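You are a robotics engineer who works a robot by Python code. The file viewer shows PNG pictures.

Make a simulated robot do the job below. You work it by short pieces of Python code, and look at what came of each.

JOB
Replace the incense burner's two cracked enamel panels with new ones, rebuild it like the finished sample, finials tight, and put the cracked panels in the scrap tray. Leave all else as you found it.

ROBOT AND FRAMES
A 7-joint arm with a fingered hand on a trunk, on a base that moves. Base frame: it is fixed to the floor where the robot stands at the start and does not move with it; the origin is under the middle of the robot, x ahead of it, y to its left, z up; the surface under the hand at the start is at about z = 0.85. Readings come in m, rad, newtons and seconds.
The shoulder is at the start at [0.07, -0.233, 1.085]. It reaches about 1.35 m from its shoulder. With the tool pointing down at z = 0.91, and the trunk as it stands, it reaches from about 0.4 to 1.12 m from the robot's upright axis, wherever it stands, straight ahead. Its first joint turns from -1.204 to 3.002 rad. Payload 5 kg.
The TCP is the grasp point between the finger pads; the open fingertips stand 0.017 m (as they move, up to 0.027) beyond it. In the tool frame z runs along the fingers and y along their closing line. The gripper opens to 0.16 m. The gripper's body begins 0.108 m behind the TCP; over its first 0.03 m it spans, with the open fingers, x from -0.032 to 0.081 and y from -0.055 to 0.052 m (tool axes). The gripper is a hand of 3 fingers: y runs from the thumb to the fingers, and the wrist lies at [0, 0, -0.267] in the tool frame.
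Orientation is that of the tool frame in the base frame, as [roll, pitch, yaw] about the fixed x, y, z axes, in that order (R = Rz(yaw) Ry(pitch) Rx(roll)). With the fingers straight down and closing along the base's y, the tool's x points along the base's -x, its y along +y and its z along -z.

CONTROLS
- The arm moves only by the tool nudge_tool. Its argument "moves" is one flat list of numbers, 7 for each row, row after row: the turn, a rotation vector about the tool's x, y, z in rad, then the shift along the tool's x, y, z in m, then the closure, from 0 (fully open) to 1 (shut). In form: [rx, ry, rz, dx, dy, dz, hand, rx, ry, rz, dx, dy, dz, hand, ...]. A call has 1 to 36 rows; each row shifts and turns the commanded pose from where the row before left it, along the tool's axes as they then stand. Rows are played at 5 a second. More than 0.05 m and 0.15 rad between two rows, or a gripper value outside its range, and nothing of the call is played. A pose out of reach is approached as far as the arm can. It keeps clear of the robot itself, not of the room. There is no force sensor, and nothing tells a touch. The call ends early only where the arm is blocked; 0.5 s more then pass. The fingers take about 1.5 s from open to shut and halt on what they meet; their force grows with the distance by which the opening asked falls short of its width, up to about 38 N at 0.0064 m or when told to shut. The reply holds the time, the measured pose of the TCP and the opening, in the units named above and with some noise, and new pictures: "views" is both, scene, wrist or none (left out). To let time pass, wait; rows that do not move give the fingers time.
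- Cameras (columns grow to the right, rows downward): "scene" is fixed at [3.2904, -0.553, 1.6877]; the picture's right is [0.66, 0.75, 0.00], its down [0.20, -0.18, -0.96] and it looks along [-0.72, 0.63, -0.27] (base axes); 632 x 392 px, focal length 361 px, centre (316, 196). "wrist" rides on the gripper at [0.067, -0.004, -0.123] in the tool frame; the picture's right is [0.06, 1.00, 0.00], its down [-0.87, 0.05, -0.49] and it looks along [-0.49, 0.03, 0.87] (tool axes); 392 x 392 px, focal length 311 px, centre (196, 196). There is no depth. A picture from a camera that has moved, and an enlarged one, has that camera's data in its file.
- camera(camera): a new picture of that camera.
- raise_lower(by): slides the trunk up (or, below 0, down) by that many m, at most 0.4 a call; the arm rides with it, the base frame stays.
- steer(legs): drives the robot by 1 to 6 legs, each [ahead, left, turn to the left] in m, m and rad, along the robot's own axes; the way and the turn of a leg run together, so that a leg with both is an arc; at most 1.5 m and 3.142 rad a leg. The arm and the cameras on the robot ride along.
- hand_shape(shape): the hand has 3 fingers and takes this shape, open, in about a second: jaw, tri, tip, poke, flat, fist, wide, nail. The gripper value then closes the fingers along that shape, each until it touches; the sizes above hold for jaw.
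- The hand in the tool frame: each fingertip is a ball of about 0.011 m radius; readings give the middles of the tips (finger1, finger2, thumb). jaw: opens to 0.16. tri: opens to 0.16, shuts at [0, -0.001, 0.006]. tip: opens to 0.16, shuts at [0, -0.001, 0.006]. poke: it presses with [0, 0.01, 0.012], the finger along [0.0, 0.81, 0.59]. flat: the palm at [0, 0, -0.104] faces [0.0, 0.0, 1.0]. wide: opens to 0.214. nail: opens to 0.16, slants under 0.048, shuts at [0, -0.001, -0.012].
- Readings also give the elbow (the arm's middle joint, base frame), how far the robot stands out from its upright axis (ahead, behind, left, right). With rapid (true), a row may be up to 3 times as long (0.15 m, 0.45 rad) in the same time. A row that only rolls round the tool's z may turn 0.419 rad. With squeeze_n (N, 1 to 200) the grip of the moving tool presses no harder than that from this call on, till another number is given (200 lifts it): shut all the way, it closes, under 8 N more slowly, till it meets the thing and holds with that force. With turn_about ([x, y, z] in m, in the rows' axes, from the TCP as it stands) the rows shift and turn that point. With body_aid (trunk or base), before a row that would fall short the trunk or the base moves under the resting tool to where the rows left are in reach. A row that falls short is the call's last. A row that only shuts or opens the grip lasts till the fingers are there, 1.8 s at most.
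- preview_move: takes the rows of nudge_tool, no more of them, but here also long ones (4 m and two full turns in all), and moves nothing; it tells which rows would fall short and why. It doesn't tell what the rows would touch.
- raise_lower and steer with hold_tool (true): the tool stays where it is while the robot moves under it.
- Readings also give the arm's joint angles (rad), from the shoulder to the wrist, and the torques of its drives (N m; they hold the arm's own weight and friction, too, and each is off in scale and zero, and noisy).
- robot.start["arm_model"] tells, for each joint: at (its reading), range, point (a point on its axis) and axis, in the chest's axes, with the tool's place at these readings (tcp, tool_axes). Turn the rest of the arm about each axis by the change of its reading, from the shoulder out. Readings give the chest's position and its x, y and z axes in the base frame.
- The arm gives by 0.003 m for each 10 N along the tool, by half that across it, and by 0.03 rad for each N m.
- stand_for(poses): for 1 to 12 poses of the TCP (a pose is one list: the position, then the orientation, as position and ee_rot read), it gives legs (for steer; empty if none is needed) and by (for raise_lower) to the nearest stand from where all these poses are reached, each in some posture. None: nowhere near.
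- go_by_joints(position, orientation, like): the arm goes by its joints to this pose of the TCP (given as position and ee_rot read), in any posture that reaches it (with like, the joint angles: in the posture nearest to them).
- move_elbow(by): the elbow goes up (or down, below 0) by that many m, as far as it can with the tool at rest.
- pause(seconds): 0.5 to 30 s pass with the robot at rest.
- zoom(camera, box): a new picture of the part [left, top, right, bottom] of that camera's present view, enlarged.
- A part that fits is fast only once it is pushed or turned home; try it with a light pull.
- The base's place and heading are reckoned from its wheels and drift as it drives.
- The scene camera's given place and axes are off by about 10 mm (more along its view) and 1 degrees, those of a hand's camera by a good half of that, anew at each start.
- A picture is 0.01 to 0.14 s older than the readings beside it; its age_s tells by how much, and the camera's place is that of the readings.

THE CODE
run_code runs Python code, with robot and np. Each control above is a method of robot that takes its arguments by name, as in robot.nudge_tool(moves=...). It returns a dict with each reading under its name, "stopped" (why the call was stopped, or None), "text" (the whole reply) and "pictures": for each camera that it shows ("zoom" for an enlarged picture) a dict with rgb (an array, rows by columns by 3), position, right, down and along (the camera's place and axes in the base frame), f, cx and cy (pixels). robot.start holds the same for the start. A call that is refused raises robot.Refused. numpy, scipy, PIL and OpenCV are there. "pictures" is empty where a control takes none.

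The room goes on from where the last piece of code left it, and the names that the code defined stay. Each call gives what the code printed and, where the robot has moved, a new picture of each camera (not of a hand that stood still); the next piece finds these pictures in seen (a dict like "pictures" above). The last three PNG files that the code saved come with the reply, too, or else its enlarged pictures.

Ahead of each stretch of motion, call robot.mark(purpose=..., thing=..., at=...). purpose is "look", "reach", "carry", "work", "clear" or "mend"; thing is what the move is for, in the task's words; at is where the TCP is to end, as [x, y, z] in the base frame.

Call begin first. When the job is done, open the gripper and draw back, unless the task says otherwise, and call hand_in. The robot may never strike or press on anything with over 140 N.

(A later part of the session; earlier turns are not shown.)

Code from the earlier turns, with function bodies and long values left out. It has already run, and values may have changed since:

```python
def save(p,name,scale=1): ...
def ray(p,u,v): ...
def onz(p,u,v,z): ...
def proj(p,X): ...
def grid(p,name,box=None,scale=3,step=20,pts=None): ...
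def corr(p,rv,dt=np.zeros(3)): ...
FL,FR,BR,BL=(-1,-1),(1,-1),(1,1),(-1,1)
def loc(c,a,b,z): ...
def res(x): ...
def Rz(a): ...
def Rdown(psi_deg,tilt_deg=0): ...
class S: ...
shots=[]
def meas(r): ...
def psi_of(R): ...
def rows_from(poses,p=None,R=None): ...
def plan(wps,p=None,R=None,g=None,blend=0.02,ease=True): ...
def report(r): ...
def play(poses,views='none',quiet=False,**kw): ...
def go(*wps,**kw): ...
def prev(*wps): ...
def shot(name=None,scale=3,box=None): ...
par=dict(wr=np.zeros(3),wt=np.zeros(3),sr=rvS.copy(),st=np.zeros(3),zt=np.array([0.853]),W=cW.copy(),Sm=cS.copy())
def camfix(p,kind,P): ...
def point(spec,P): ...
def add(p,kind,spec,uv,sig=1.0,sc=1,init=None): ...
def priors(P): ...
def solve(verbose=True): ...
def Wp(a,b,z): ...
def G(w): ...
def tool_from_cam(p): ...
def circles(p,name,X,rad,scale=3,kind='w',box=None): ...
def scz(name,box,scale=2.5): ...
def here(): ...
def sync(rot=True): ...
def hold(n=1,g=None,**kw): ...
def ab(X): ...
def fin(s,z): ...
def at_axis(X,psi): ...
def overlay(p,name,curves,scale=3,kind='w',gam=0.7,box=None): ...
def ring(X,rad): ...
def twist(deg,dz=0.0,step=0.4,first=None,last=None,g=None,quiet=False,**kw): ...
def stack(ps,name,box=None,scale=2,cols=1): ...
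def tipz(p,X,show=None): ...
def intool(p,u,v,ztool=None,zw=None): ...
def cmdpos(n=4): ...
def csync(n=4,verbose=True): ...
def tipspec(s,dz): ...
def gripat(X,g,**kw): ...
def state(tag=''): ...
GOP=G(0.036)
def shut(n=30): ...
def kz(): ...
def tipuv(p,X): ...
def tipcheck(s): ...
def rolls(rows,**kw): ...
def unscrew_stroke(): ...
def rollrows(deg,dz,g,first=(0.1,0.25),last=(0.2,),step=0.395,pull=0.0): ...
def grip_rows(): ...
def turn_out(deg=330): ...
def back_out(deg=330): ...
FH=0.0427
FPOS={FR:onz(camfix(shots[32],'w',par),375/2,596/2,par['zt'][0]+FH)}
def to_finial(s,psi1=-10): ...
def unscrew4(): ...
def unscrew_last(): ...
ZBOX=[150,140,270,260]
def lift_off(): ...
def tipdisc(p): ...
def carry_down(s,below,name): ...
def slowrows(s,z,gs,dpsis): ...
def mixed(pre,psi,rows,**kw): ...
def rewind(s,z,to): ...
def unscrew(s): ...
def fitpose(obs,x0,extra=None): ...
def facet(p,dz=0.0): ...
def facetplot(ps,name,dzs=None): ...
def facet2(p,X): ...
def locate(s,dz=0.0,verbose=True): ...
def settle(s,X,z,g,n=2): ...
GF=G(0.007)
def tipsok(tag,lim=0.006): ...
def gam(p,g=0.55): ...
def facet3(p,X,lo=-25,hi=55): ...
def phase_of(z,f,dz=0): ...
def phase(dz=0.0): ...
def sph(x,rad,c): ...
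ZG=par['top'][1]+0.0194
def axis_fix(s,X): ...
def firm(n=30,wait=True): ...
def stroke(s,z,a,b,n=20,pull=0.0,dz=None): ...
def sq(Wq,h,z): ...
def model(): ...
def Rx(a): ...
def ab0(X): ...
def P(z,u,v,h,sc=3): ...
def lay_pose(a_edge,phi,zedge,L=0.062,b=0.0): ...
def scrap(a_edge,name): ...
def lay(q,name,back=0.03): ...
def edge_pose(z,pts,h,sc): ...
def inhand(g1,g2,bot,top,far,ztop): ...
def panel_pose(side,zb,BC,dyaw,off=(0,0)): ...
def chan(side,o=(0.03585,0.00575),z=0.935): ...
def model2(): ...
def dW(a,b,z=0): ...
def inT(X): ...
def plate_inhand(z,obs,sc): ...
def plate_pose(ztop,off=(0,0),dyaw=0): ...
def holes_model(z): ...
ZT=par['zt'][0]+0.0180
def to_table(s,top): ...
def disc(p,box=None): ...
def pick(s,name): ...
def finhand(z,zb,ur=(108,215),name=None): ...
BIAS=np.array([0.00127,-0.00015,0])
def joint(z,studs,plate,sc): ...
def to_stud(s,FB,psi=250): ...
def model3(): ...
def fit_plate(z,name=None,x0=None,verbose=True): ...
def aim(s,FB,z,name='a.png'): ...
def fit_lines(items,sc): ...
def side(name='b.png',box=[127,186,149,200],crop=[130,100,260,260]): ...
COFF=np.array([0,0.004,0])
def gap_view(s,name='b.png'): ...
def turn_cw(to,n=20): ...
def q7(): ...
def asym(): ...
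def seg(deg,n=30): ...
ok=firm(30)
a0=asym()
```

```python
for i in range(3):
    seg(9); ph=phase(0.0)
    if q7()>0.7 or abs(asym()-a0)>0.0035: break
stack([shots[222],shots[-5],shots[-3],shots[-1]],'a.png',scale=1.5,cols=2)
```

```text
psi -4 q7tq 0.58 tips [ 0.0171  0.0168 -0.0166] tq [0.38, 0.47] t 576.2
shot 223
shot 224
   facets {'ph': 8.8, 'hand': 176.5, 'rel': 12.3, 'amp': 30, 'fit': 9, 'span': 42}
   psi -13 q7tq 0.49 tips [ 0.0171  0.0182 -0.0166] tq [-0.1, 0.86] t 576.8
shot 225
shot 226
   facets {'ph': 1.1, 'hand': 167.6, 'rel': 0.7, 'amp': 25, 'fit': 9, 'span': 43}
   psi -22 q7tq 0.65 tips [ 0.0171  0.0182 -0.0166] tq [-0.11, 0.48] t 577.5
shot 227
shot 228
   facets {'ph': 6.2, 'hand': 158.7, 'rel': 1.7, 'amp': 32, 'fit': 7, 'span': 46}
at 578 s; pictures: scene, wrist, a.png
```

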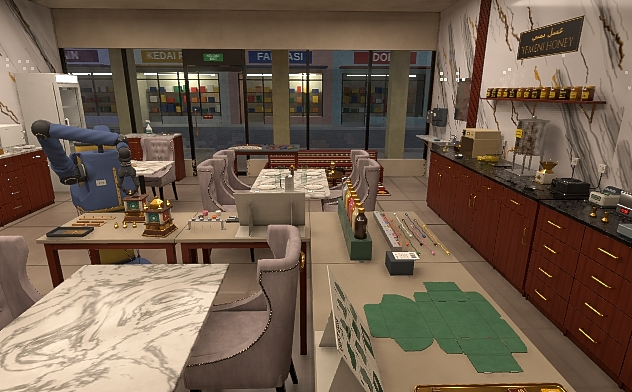

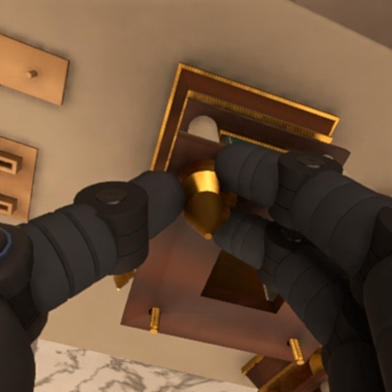

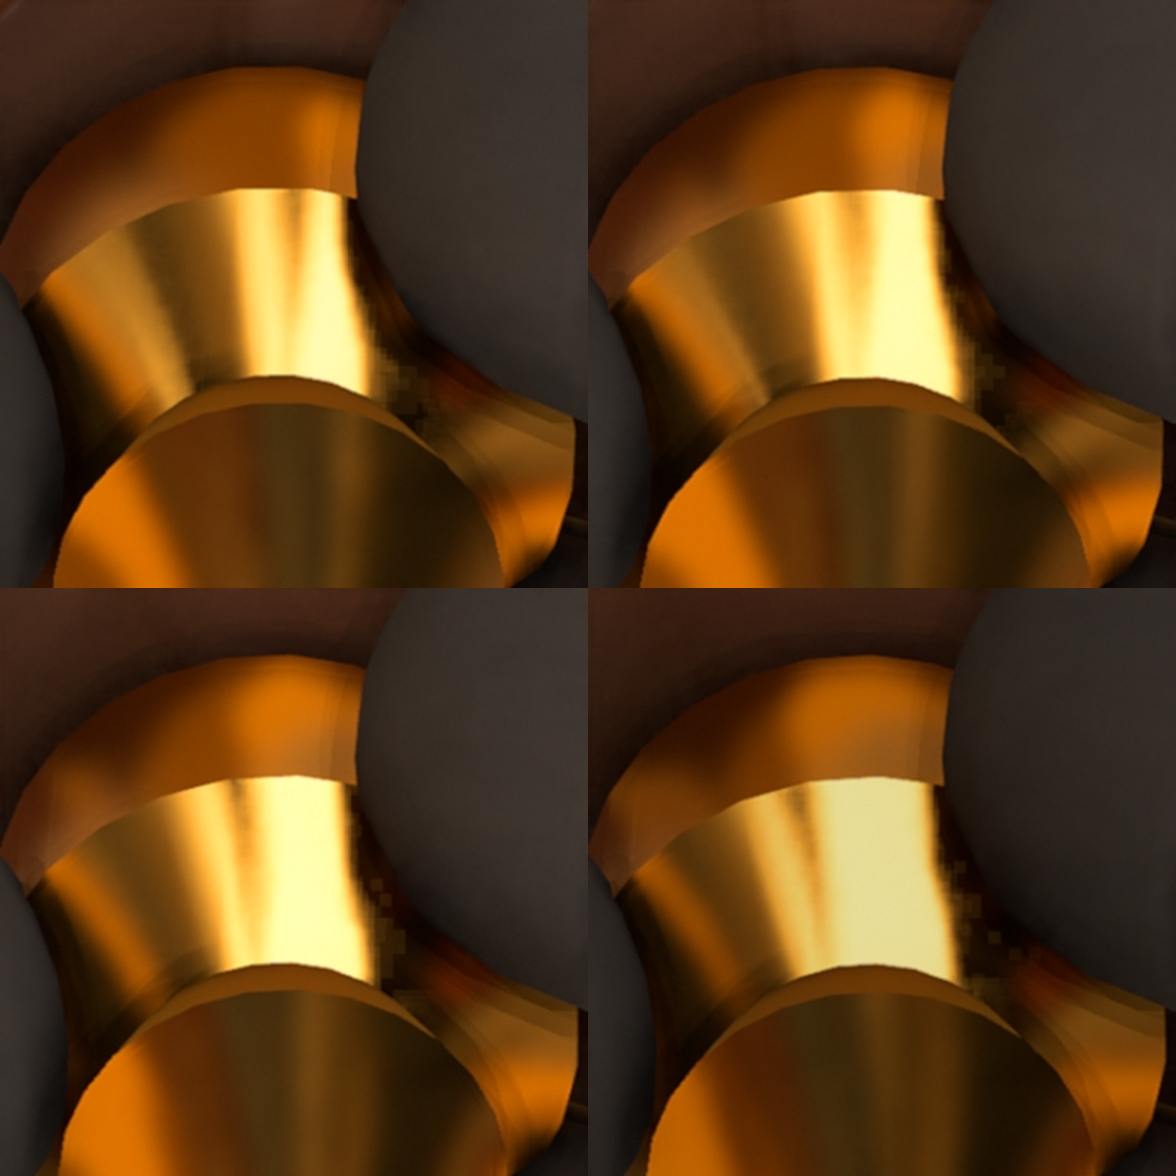

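```python
def wrap(d,P_=360/28): return (d+3)%P_-3
prev=ph['rel']
for i in range(6):
    seg(9); ph=phase(0.0); sl_=wrap(ph['rel']-prev); prev=ph['rel']; print('      slip',round(sl_,1))
    if sl_>4.5 or q7()>0.85 or abs(asym()-a0)>0.0035: break
state('end')
```

```text
psi -31 q7tq 0.58 tips [ 0.0163  0.0182 -0.0166] tq [-0.1, 0.58] t 578.3
shot 229
shot 230
   facets {'ph': 10.8, 'hand': 149.4, 'rel': 2.8, 'amp': 41, 'fit': 10, 'span': 48}
      slip 1.1
   psi -40 q7tq 0.40 tips [ 0.0144  0.0182 -0.0156] tq [-0.33, -0.23] t 579.1
shot 231
shot 232
   facets {'ph': 10.0, 'hand': 140.3, 'rel': 11.2, 'amp': 25, 'fit': 6, 'span': 44}
      slip 8.4
end t 579.1 psi -40.0 act-cmd [-0.1 -0.   2.1] z 1.0284 w 0.0162 q [2.363, 0.283, -1.988, 1.836, -1.204, 0.681, 2.21] tq [56.37, 1.34, 11.76, -9.47, -0.33, -0.23, 0.4]
at 579 s; pictures: scene, wrist, 1510_zoom.png, 1512_zoom.png, 1513_zoom.png
```

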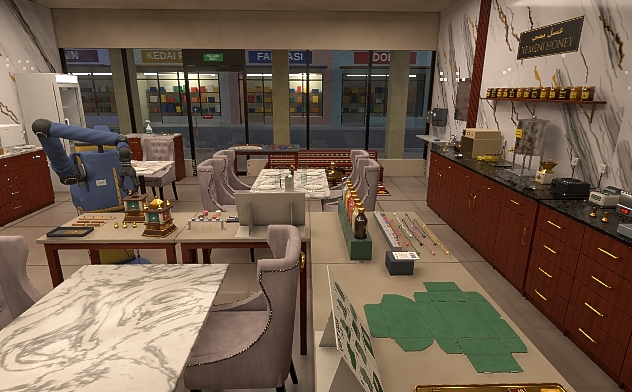

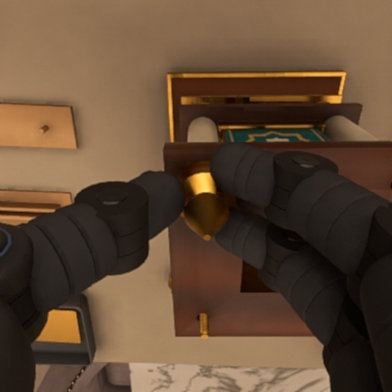

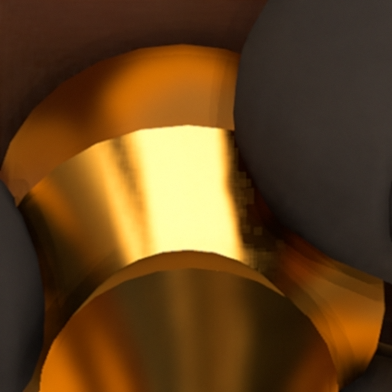

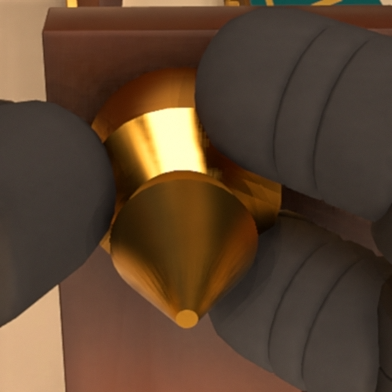

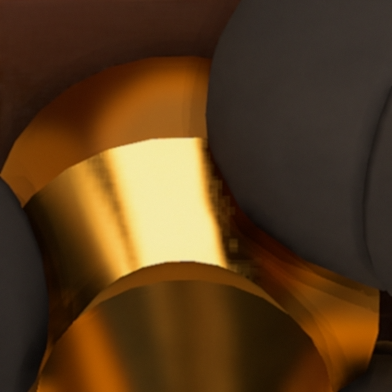

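```python
LOG={BL:dict(total=1320+281,tq=0.42)}
def leave_and_fetch(s,name,prevname):
    robot.mark(purpose='clear',thing=prevname,at=list(S.p+[0,0,0.06]))
    play([(S.p,S.R,G(0.022)),(S.p,S.R,GOP)],quiet=True); csync(2)
    robot.mark(purpose='reach',thing=name,at=[FPOS[s][0],FPOS[s][1],ZT])
    p0=S.p+S.R@COFF; psi0=S.psi; X=FPOS[s]; f=lambda t:psi0+(234-psi0)*t; top=1.095
    wps=[dict(**at_axis([p0[0],p0[1],1.06],psi0),v=0.02,b=0.005),dict(**at_axis([p0[0],p0[1],top],f(0.08)),v=0.03,w=0.3,b=0.015),dict(**at_axis([*(p0+(X-p0)*0.5)[:2],top],f(0.38)),v=0.035,w=0.33,b=0.03),dict(**at_axis([X[0],X[1],top-0.03],f(0.7)),v=0.035,w=0.33,b=0.04),dict(**at_axis([X[0],X[1],0.925],234),v=0.035,w=0.33)]
    ps=plan(wps); pts=[(x,y,z) for x in(-.03,.03) for y,z in [(-0.04,0.019),(0.04,0.019),(0.075,-0.025),(-0.075,-0.025)]]
    lo=min((p_+R_@np.array(x))[2] for p_,R_,g_ in ps if np.linalg.norm((p_+R_@COFF-p0)[:2])>0.004 for x in pts if np.abs(ab(p_+R_@np.array(x))[:2]).max()<0.07)
    ds=min(np.linalg.norm((p_+R_@np.array(x))[:2]-par['Sm'][:2]) for p_,R_,g_ in ps for x in pts+[(0.085,0,-0.12)])
    print('lowest',lo,'sample',ds,len(ps)); assert lo>1.06 and ds>0.115
    play(ps,rapid=True); S.psi=234; csync(3)
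leave_and_fetch(FR,'second finial','first finial')
p=shot('a.png',scale=2); p3=scz('b.png',[122,184,154,216],scale=2.0)
```

```text
csync [-0.1 -0.1  1.4] [-0.01 -0.   -0.03] actual-cmd [ 0.9  0.6 -0.4]
lowest 1.0641846837764335 sample 0.1254873990635542 18
t 584.6 stopped None pos [ 0.8964 -0.0184  0.9241] err mm [ 2.6  0.6 -0.9] roterr [ 0.18 -0.24  0.26] psi -125.7 w 0.036 q [2.311, 0.028, -2.56, 1.421, -0.7, 0.852, -2.686]
csync [0.1 0.3 0. ] [0.   0.01 0.06] actual-cmd [ 1.  -0.3 -0.9]
shot 233
at 585 s; pictures: scene, wrist, a.png, b.png
```

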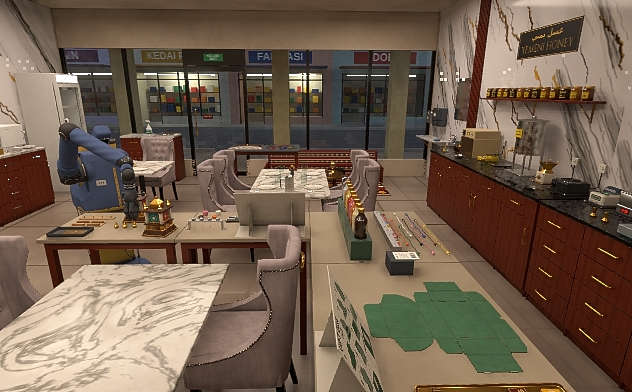

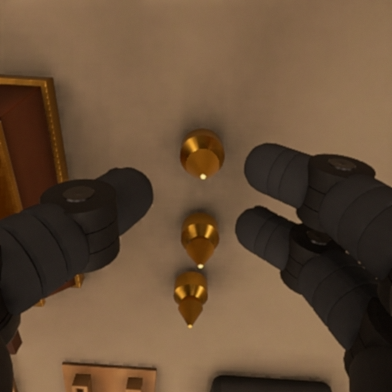

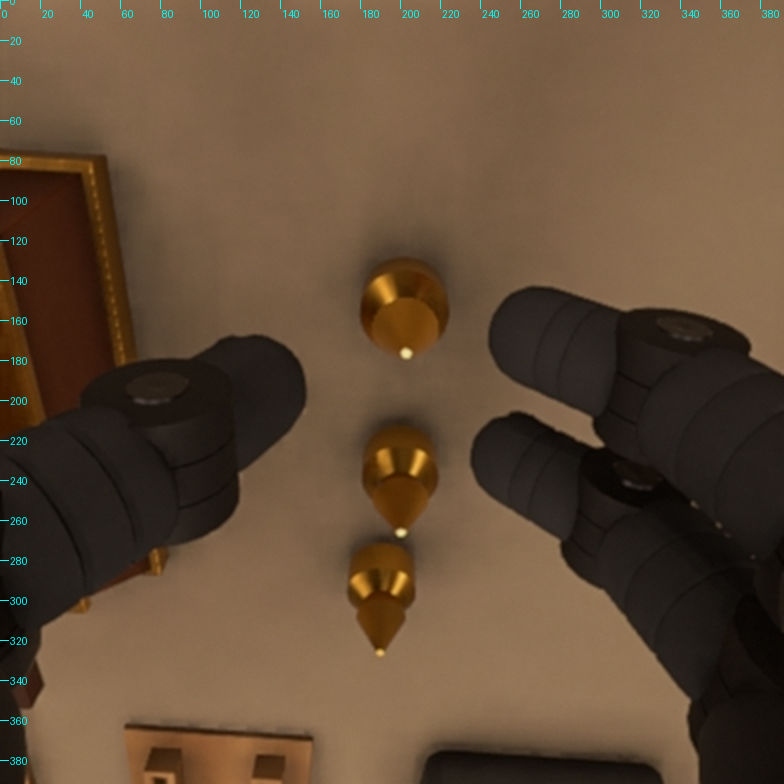

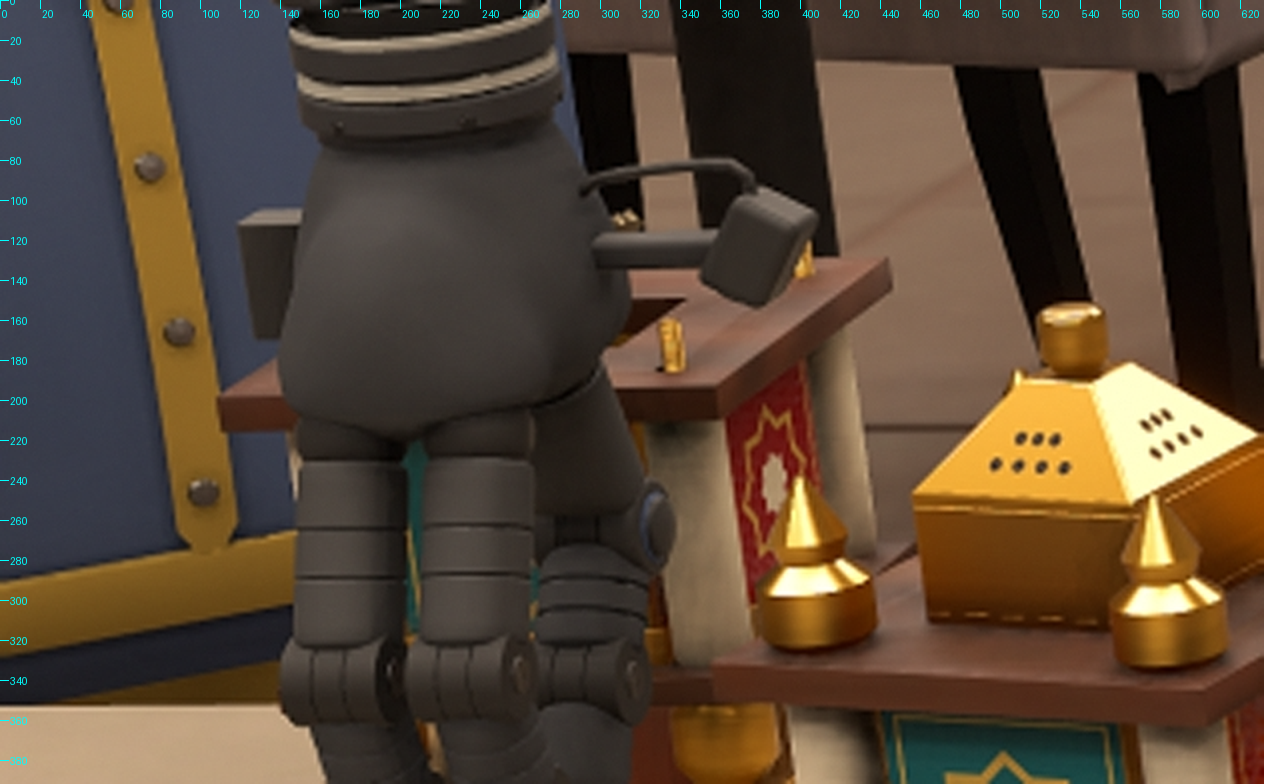

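```python
za,zg,zc,zb=pick(FR,'second finial')
b0,_=finhand(za,zb); t0=intool(za,*tipdisc(za)[:2],ztool=zb-FH); print('bias here',(t0[:2]-b0[:2])*1000)
FB,FA=finhand(zc,zb); FB=FB+BIAS
def to_stud(s,FB,psi=250):
    csync(2); R=Rdown(psi); Tq=fin(s,1.0245)-R@(FB-[0,0.0011,0]); p0=S.p.copy(); top=1.098
    wps=[dict(p=p0+[0,0,0.035],v=0.02,b=0.01),dict(p=[p0[0],p0[1],top],v=0.038,b=0.04),dict(p=[Tq[0],Tq[1],top],R=R,v=0.034,b=0.018),dict(p=Tq+[0,0,0.014],v=0.02),dict(p=Tq,v=0.007)]
    ps=plan(wps); lo=min((p_+R_@np.array([x,y,0.02]))[2] for p_,R_,g_ in ps if np.linalg.norm((p_-Tq)[:2])>0.004 for x in(-.03,.03) for y in (-.03,.03) if np.abs(ab(p_+R_@np.array([x,y,0.02]))[:2]).max()<0.07)
    print('lowest',lo); assert lo>1.058
    play(ps); S.psi=psi; tipsok('above stud')
to_stud(FR,FB)
p=shot(); overlay(p,'a.png',model3(),scale=3,gam=0.7); zc=shot(box=ZBOX); FB2,FA=finhand(zc,zb)
p3=gap_view(FR)
```

```text
shot 234
tip 188.0722891566265 247.38855421686748 332 [-2.3  3.4 29.9]
shot 235
tip 195.62320916905443 319.3567335243553 349 [  0.7   4.7 -24.3]
grip t 587.4 psi 234 act-cmd [-0.8 -0.7 -0.6] z 0.8689 w 0.0192 q [2.236, 0.059, -2.513, 1.44, -0.747, 0.759, -2.7] tq [76.06, 4.85, 8.76, -10.31, -0.17, 0.12, 0.19]
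   tips [ 0.0183  0.0172 -0.018 ] [0.0053 0.0058 0.0035]
shot 236
lift t 588.6 psi 234 act-cmd [-0.4  0.9 -0.5] z 0.881 w 0.0178 q [2.248, 0.059, -2.513, 1.438, -0.752, 0.773, -2.704] tq [75.76, 4.18, 8.71, -10.7, -0.29, 0.21, 0.25]
   tips [ 0.0194  0.0159 -0.0183] [0.0052 0.0049 0.0037]
shot 237
(np.float64(199.6451612903226), np.float64(320.91129032258067), np.int64(372)) (np.float64(192.22727272727272), np.float64(318.43112947658403), np.int64(363)) bottom below TCP 0.017886403569602805
bottom [-0.45  4.77] rms 0.036 36 tip [1.12 4.63] tilt deg [-2.1  0.2]
bias here [ 1.5658869  -0.14290585]
bottom [-0.13  3.2 ] rms 0.027 36 tip [1.21 4.26] tilt deg [-1.8 -1.4]
csync [ 0.1  0.1 -0.6] [ 0.   -0.01  0.  ] actual-cmd [-0.5  0.8  0.1]
lowest 1.0776423983885572
t 591.9 stopped None pos [0.8067 0.0486 1.0411] err mm [ 0.5 -0.9 -1.3] roterr [ 0.14  0.23 -0.04] psi -110.0 w 0.0178 q [2.492, 0.014, -2.44, 1.531, -0.752, 0.951, -2.857]
above stud t 591.9 psi 250 act-cmd [-0.1 -0.5 -0.1] z 1.0423 w 0.0178 q [2.492, 0.014, -2.44, 1.531, -0.752, 0.951, -2.857] tq [64.42, 10.12, 7.51, -12.09, -0.11, 0.13, 0.2]
   tips [ 0.0194  0.0159 -0.0183] [0.0052 0.0049 0.0037]
shot 238
shot 239
bottom [0.07 3.64] rms 0.073 36 tip [1.23 4.3 ] tilt deg [-1.6 -0.9]
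at 592 s; pictures: scene, wrist, a.png, b.png
```

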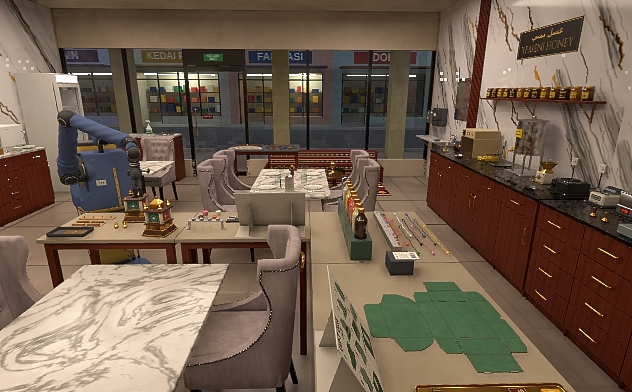

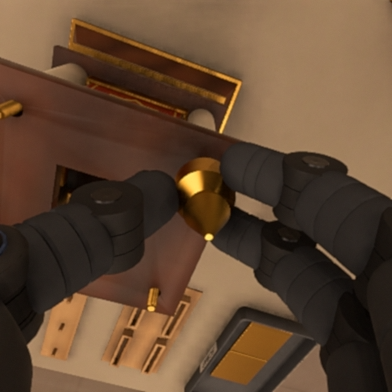

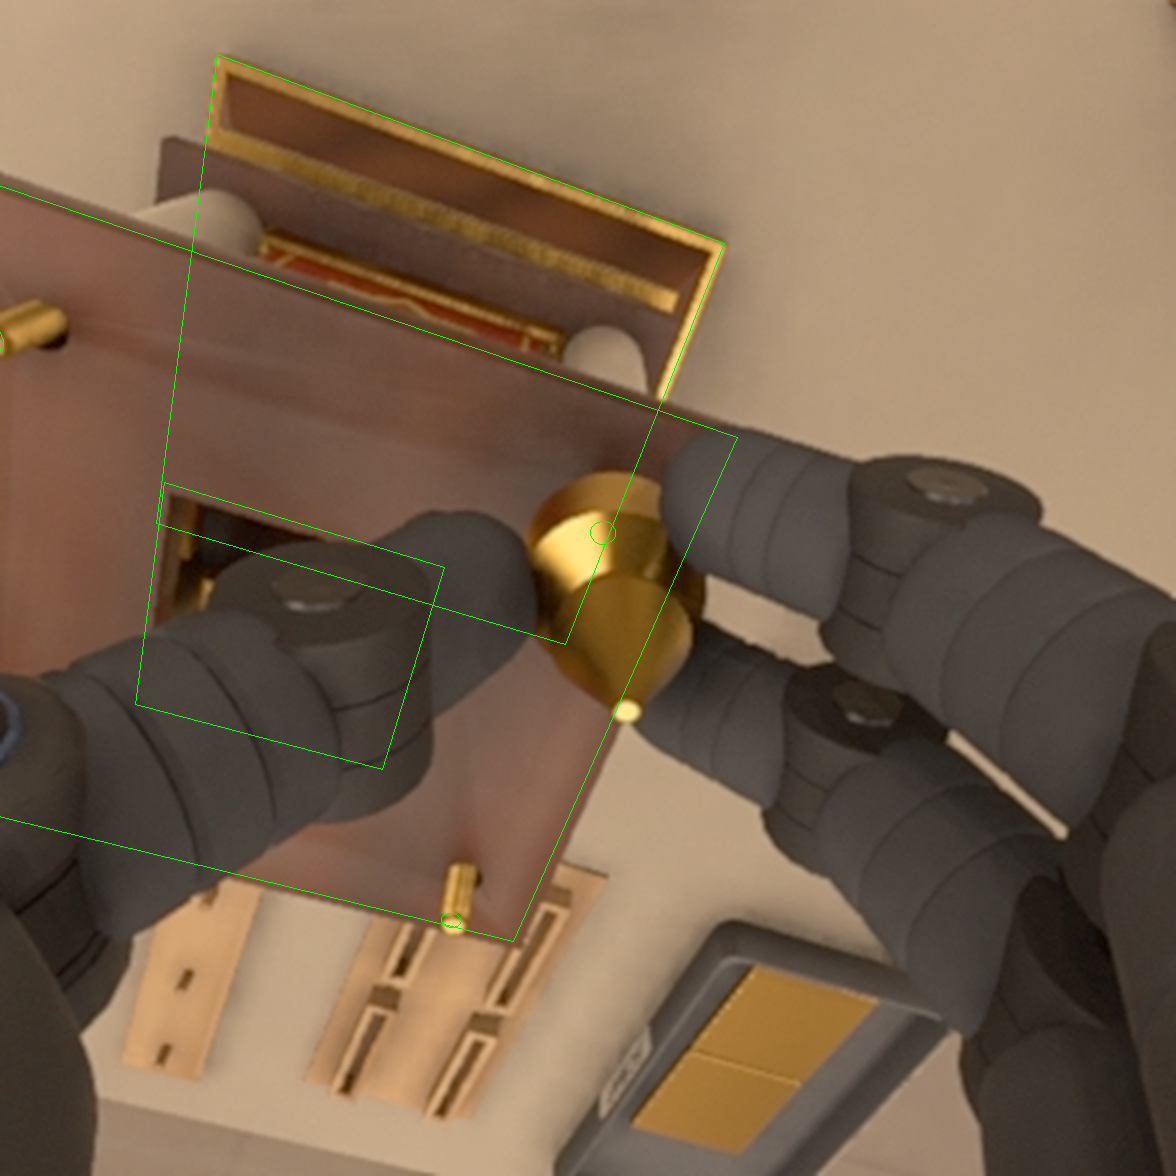

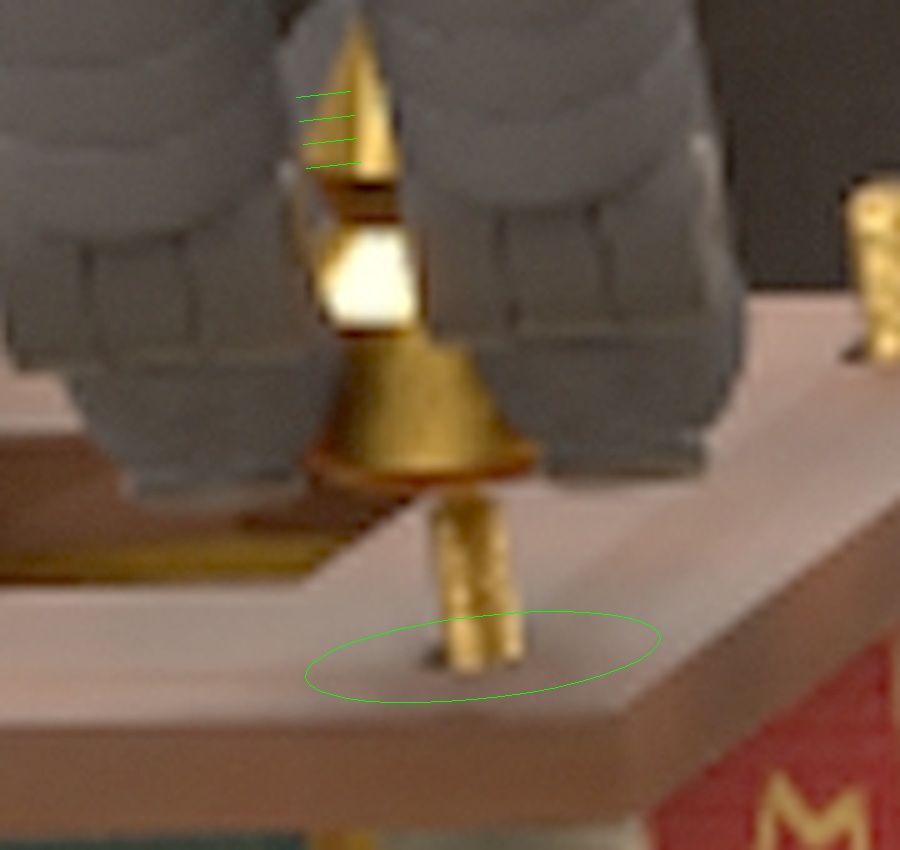

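```python
z1=shot(box=[0,50,130,180]); z2=shot(box=[110,235,210,335])
overlay(z1,'a.png',model3()+[ring(fin(BR,1.0072),0.003)],scale=2.5,gam=0.6); overlay(z2,'b.png',model3()+[ring(fin(FL,1.0072),0.003)],scale=2.5,gam=0.6)
def scene_check(s,p3,tip_px,stud_px,zc,zb):
    c=camfix(p3,'s',par); tp,tR=tool_from_cam(zc); u,v,n=tipdisc(zc); tipw=tp+tR@intool(zc,u,v,ztool=zb-FH); bw=tp+tR@(FB2+BIAS)
    st=fin(s,1.0215); ideal=tipw+np.array([*(st-bw)[:2],0])
    a_,b_=proj(c,np.array([ideal,st]))*5; kx=np.linalg.norm(np.diff(proj(c,np.array([st,st+[0.000225,0.000974,0]]))*5,axis=0))
    d=np.array(tip_px)-stud_px; m=a_-b_; print('seen',d,'ideal',m.round(0),'-> move along scene right mm',(-(d[0]-m[0])/kx).round(2),' by model',((st-bw)*1000).round(2))
scene_check(FR,p3,(357,20),(467,499),zc,zb)
```

```text
shot 240
shot 241
seen [-110 -479] ideal [ -77. -533.] -> move along scene right mm 2.42  by model [-1.35  0.73 -2.93]
at 592 s; pictures: a.png, b.png
```

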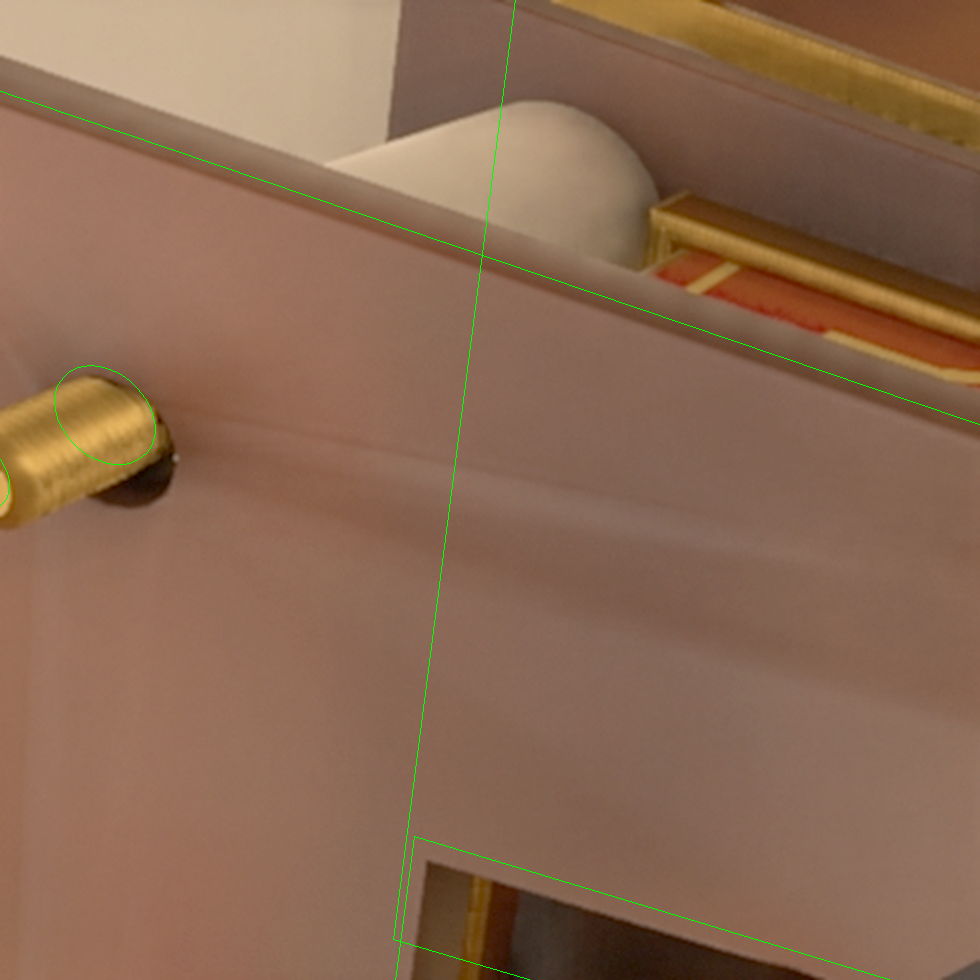

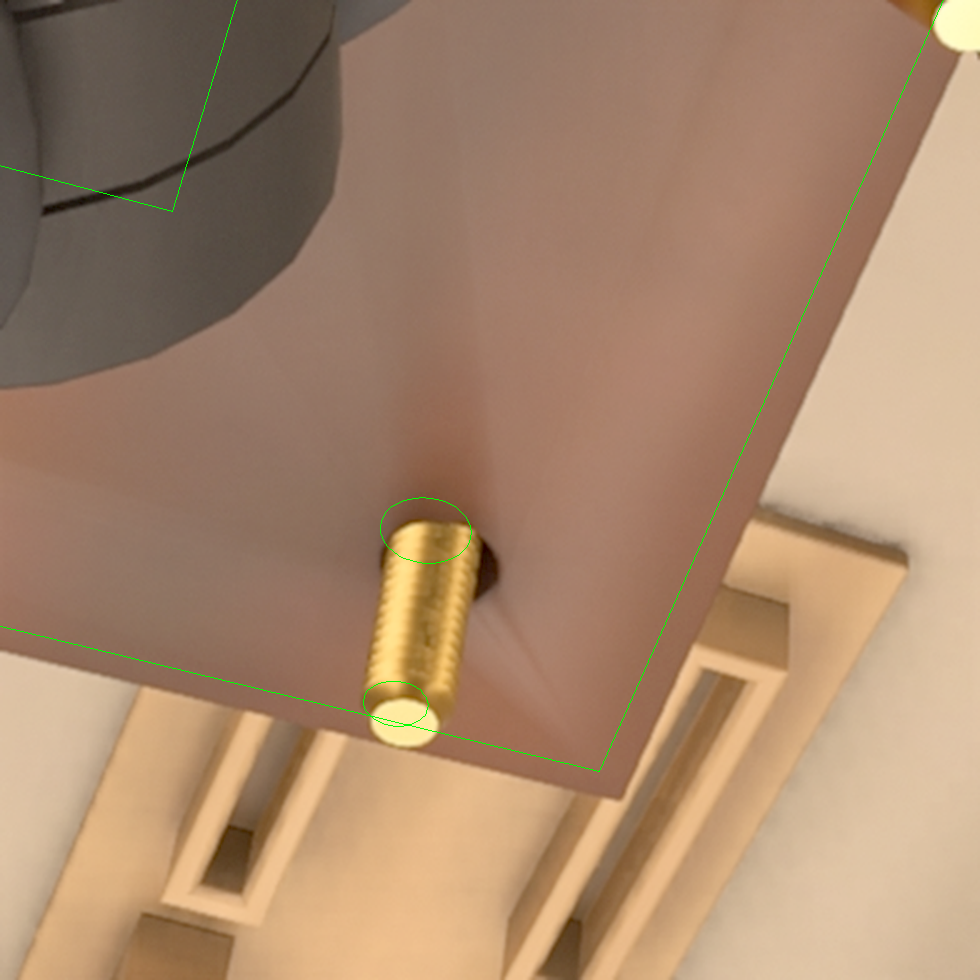

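```python
robot.mark(purpose='work',thing='second finial (screw on)',at=list(fin(FR,ZG)))
p0=S.p.copy(); c=np.array([-0.0008,-0.0005,0]); print(tipdisc(zc))
go(dict(p=p0+c+[0,0,-0.0015],v=0.0015,b=0.0003),dict(p=p0+c+[0,0,-0.008],v=0.002),quiet=True); tipsok('on')
zc=shot(box=ZBOX); u,v,n=tipdisc(zc); print(u,v,n); p3=gap_view(FR,'a.png')
if v<325:
    go(dict(p=S.p+[0,0,-0.0052],v=0.002),quiet=True); tipsok('thread')
    zc=shot(box=ZBOX); print(tipdisc(zc)); p3=gap_view(FR)
```

```text
(np.float64(192.62997347480106), np.float64(318.30106100795757), np.int64(377))
on t 593.4 psi 250 act-cmd [-1.2  0.4  0.3] z 1.0346 w 0.0155 q [2.487, 0.016, -2.438, 1.539, -0.749, 0.937, -2.85] tq [64.55, 8.65, 7.83, -11.93, -0.14, 0.36, 0.2]
   tips [ 0.0168  0.0131 -0.017 ] [0.0046 0.0048 0.003 ]
shot 242
192.90682414698162 314.3083989501312 381
thread t 594.6 psi 250 act-cmd [-0.1  0.8  1.1] z 1.0303 w 0.015 q [2.482, 0.019, -2.436, 1.545, -0.747, 0.93, -2.848] tq [62.83, 9.45, 8.11, -11.46, -0.15, 0.49, 0.24]
   tips [ 0.0168  0.0131 -0.017 ] [0.0046 0.0048 0.003 ]
shot 243
(np.float64(191.9504021447721), np.float64(315.32573726541557), np.int64(373))
at 595 s; pictures: scene, wrist, a.png, b.png
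```

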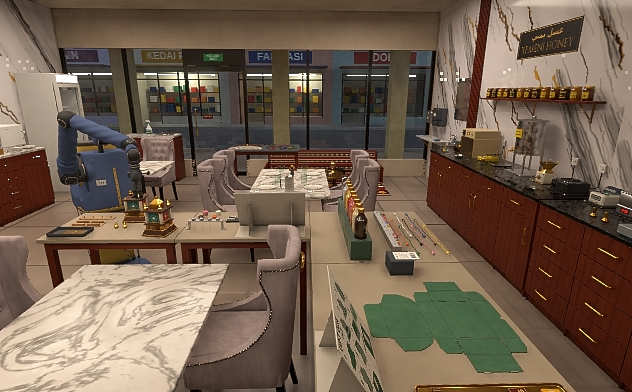

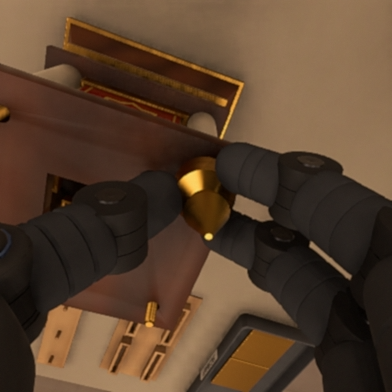

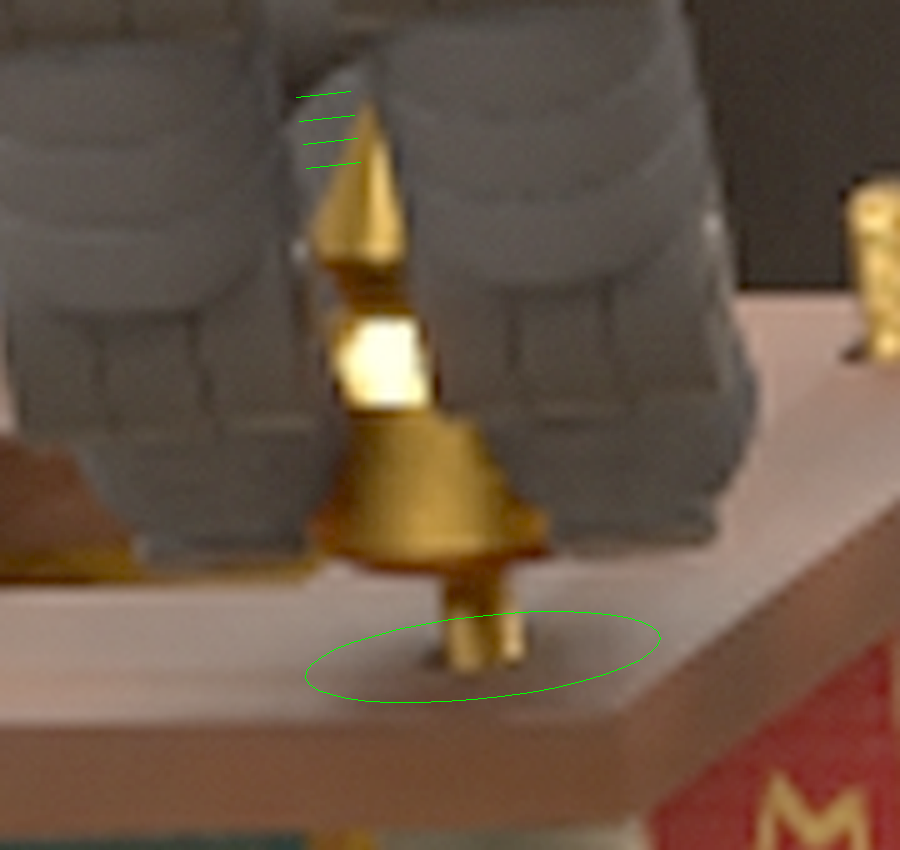

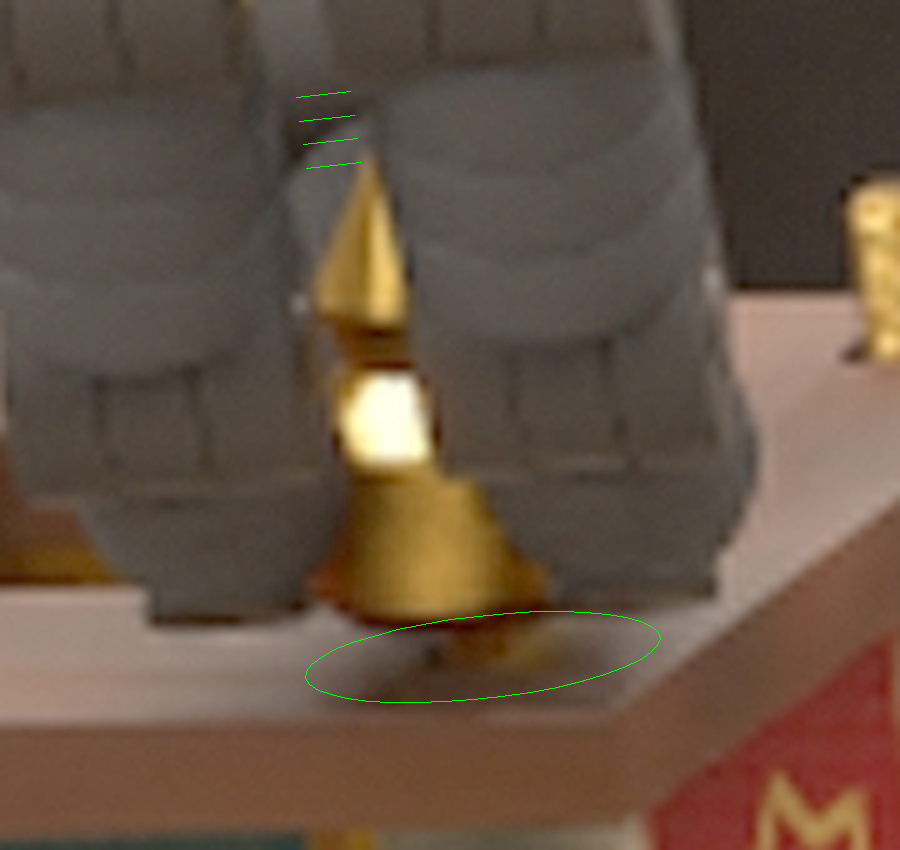

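```python
csync(2); COFF=np.array([0.001,0.003,0]); print('axis - model',(S.p+S.R@COFF-fin(FR,S.p[2]))*1000)
rolls([(-0.03,-0.0008,GF),(-0.08,-0.0007,GF),(-0.18,0,GF),(-0.28,0,GF),(-0.28,0,GF),(-0.2,0,GF)],squeeze_n=14); ok=tipsok('190',0.006)
zc=shot(box=ZBOX); print(tipdisc(zc)); p3=gap_view(FR)
```

```text
csync [-0.2 -0.3 -0.5] [ 0.    0.   -0.03] actual-cmd [0.1 1.  1.6]
axis - model [-0.09317467 -1.24626302  0.        ]
190 t 596.2 psi 189.839 act-cmd [-0.5  0.2  0.8] z 1.028 w 0.0148 q [2.356, 0.101, -2.21, 1.492, -1.098, 0.815, -1.981] tq [64.38, 5.99, 8.88, -10.65, -0.4, -0.34, 0.04]
   tips [ 0.0158  0.012  -0.0181] [0.0056 0.005  0.0041]
shot 244
(np.float64(176.26225490196077), np.float64(313.9583333333333), np.int64(408))
at 596 s; pictures: scene, wrist, b.png
```

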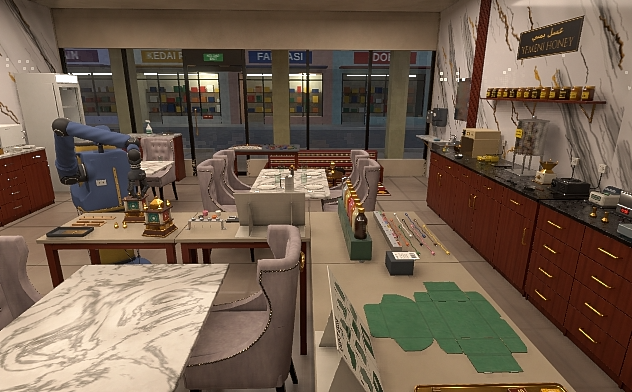

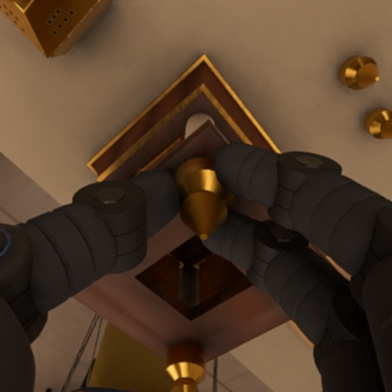

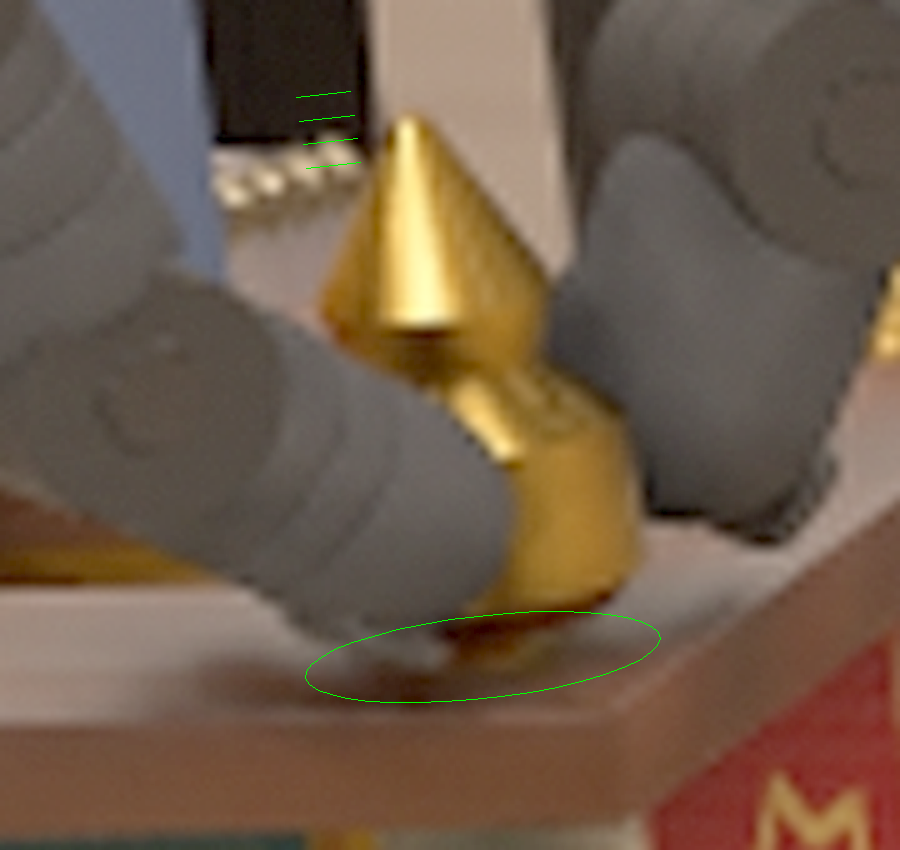

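```python
COFF=np.array([0.0008,0.0025,0])
rolls(rollrows(-110,-0.0002,GF),squeeze_n=14); ok=tipsok('80',0.006)
if ok: rolls(rollrows(-80-S.psi,-0.0004,GF),squeeze_n=14); ok=tipsok('-80',0.006)
COFF=np.array([0,0.004,0])
rewind(FR,ZG+0.0024,250); X=locate(FR,0.003)
turn_cw(-80)
rewind(FR,ZG+0.0015,250); turn_cw(-80)
rewind(FR,ZG+0.0008,250); p3=gap_view(FR); X=locate(FR,0.002)
```

```text
80 t 598.0 psi 79.839 act-cmd [0.6 2.9 2.1] z 1.0291 w 0.0147 q [2.267, 0.136, -2.066, 1.445, -1.293, 0.726, -0.155] tq [67.48, 8.2, 10.9, -9.23, -1.14, 0.44, 0.01]
   tips [ 0.0158  0.012  -0.0181] [0.0056 0.005  0.0041]
-80 t 600.3 psi -80.0 act-cmd [1.6 0.3 1. ] z 1.0276 w 0.0152 q [2.236, 0.157, -2.004, 1.449, -1.358, 0.681, 2.62] tq [69.7, 4.34, 13.42, -9.27, 0.42, -0.04, 0.27]
   tips [ 0.016   0.0135 -0.0168] [0.0043 0.0048 0.0039]
shot 245
finial - model mm [-0.4 -0.8] in tool [ -1.3   4.8 -23. ] 344
  grip t 606.5 psi 249.312 act-cmd [-0.4 -1.4 -0.2] z 1.0288 w 0.0168 q [2.543, -0.044, -2.564, 1.569, -0.511, 0.967, -2.698] tq [68.05, 12.97, 6.98, -14.05, 0.05, 0.39, 0.26]
   tips [ 0.0177  0.0191 -0.0173] [0.0058 0.0056 0.0039]
  end t 610.5 psi -80.0 act-cmd [-0.2 -0.1  0.5] z 1.0286 w 0.014 q [2.232, 0.162, -1.991, 1.452, -1.365, 0.675, 2.62] tq [73.24, 1.47, 15.03, -9.75, -0.04, 0.69, 0.13]
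   tips [ 0.0173  0.0169 -0.0173] [0.0058 0.0056 0.0039]
  grip t 617.2 psi 249.312 act-cmd [-0.   0.6  1.1] z 1.0293 w 0.018 q [2.539, -0.044, -2.56, 1.567, -0.518, 0.969, -2.705] tq [63.09, 11.54, 6.34, -12.77, 0.02, 0.43, 0.2]
   tips [ 0.0192  0.0184 -0.0186] [0.0062 0.0063 0.0042]
  end t 621.2 psi -80.0 act-cmd [0.8 0.  0.7] z 1.0279 w 0.0179 q [2.238, 0.157, -2.004, 1.45, -1.358, 0.688, 2.618] tq [70.9, 6.89, 13.19, -9.38, -0.41, 0.03, 0.12]
   tips [ 0.0166  0.0192 -0.0171] [0.0059 0.0046 0.0035]
shot 246
finial - model mm [1.5 0.3] in tool [  0.3   4.6 -22.5] 335
at 626 s; pictures: scene, wrist, b.png
```

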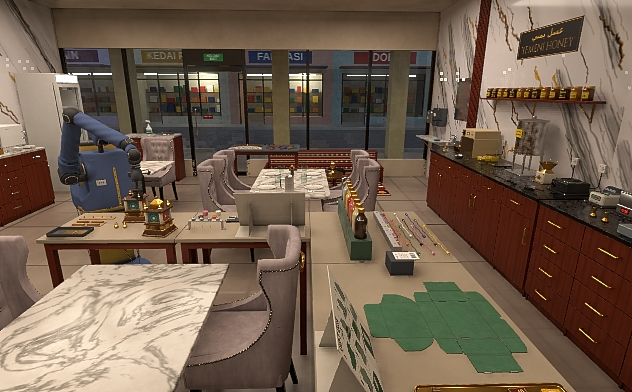

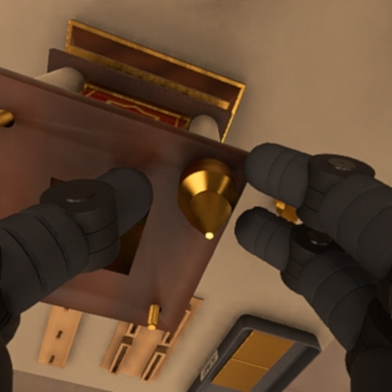

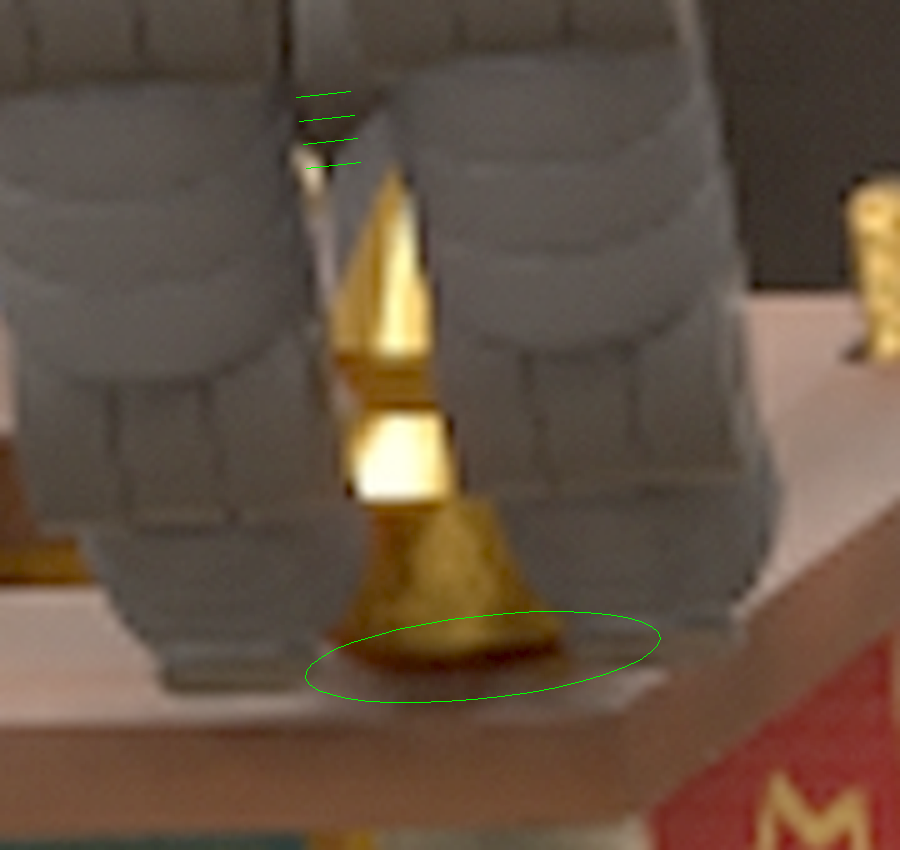

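```python
turn_cw(-80)
rewind(FR,ZG+0.0001,250); X=locate(FR,0.001)
def seat(s,first=170):
    global a0
    ok=firm(30); a0=asym(); assert ok
    for d in (first,40,35,35,30):
        if S.psi-d<-84: break
        seg(d)
        if q7()>0.37 or abs(asym()-a0)>0.003: break
    return phase(0.0)
ph=seat(FR)
```

```text
grip t 626.9 psi 249.312 act-cmd [-1.2 -0.4  1.7] z 1.0292 w 0.02 q [2.539, -0.047, -2.566, 1.564, -0.508, 0.974, -2.704] tq [63.45, 12.15, 5.73, -12.7, -0.22, 0.24, 0.22]
   tips [ 0.0183  0.0182 -0.0177] [0.0048 0.0045 0.0027]
  end t 630.8 psi -80.0 act-cmd [0.8 0.3 2.7] z 1.0293 w 0.0175 q [2.234, 0.157, -2.0, 1.449, -1.361, 0.682, 2.618] tq [64.42, 5.98, 10.79, -7.93, -0.76, 0.01, 0.24]
   tips [ 0.0159  0.0182 -0.0177] [0.0059 0.0045 0.0027]
shot 247
finial - model mm [0.8 0.8] in tool [  0.8   4.5 -22.9] 336
   grip t 637.0 psi 250.0 act-cmd [-0.6  1.   1.1] z 1.0278 w 0.0188 q [2.543, -0.049, -2.567, 1.567, -0.506, 0.972, -2.707] tq [61.97, 10.91, 5.54, -11.93, -0.2, 0.75, 0.16]
   tips [ 0.017   0.018  -0.0159] [0.0057 0.0052 0.0018]
   psi 80 q7tq 0.28 tips [ 0.0141  0.0164 -0.0144] tq [0.39, -0.36] t 639.9
   psi 40 q7tq 0.42 tips [ 0.0119  0.0179 -0.0164] tq [1.28, -1.34] t 641.1
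shot 248
shot 249
   facets {'ph': 2.7, 'hand': -139.9, 'rel': 1.2, 'amp': 36, 'fit': 5, 'span': 43}
at 641 s; pictures: scene, wrist, 1647_zoom.png, 1653_zoom.png, 1654_zoom.png
```

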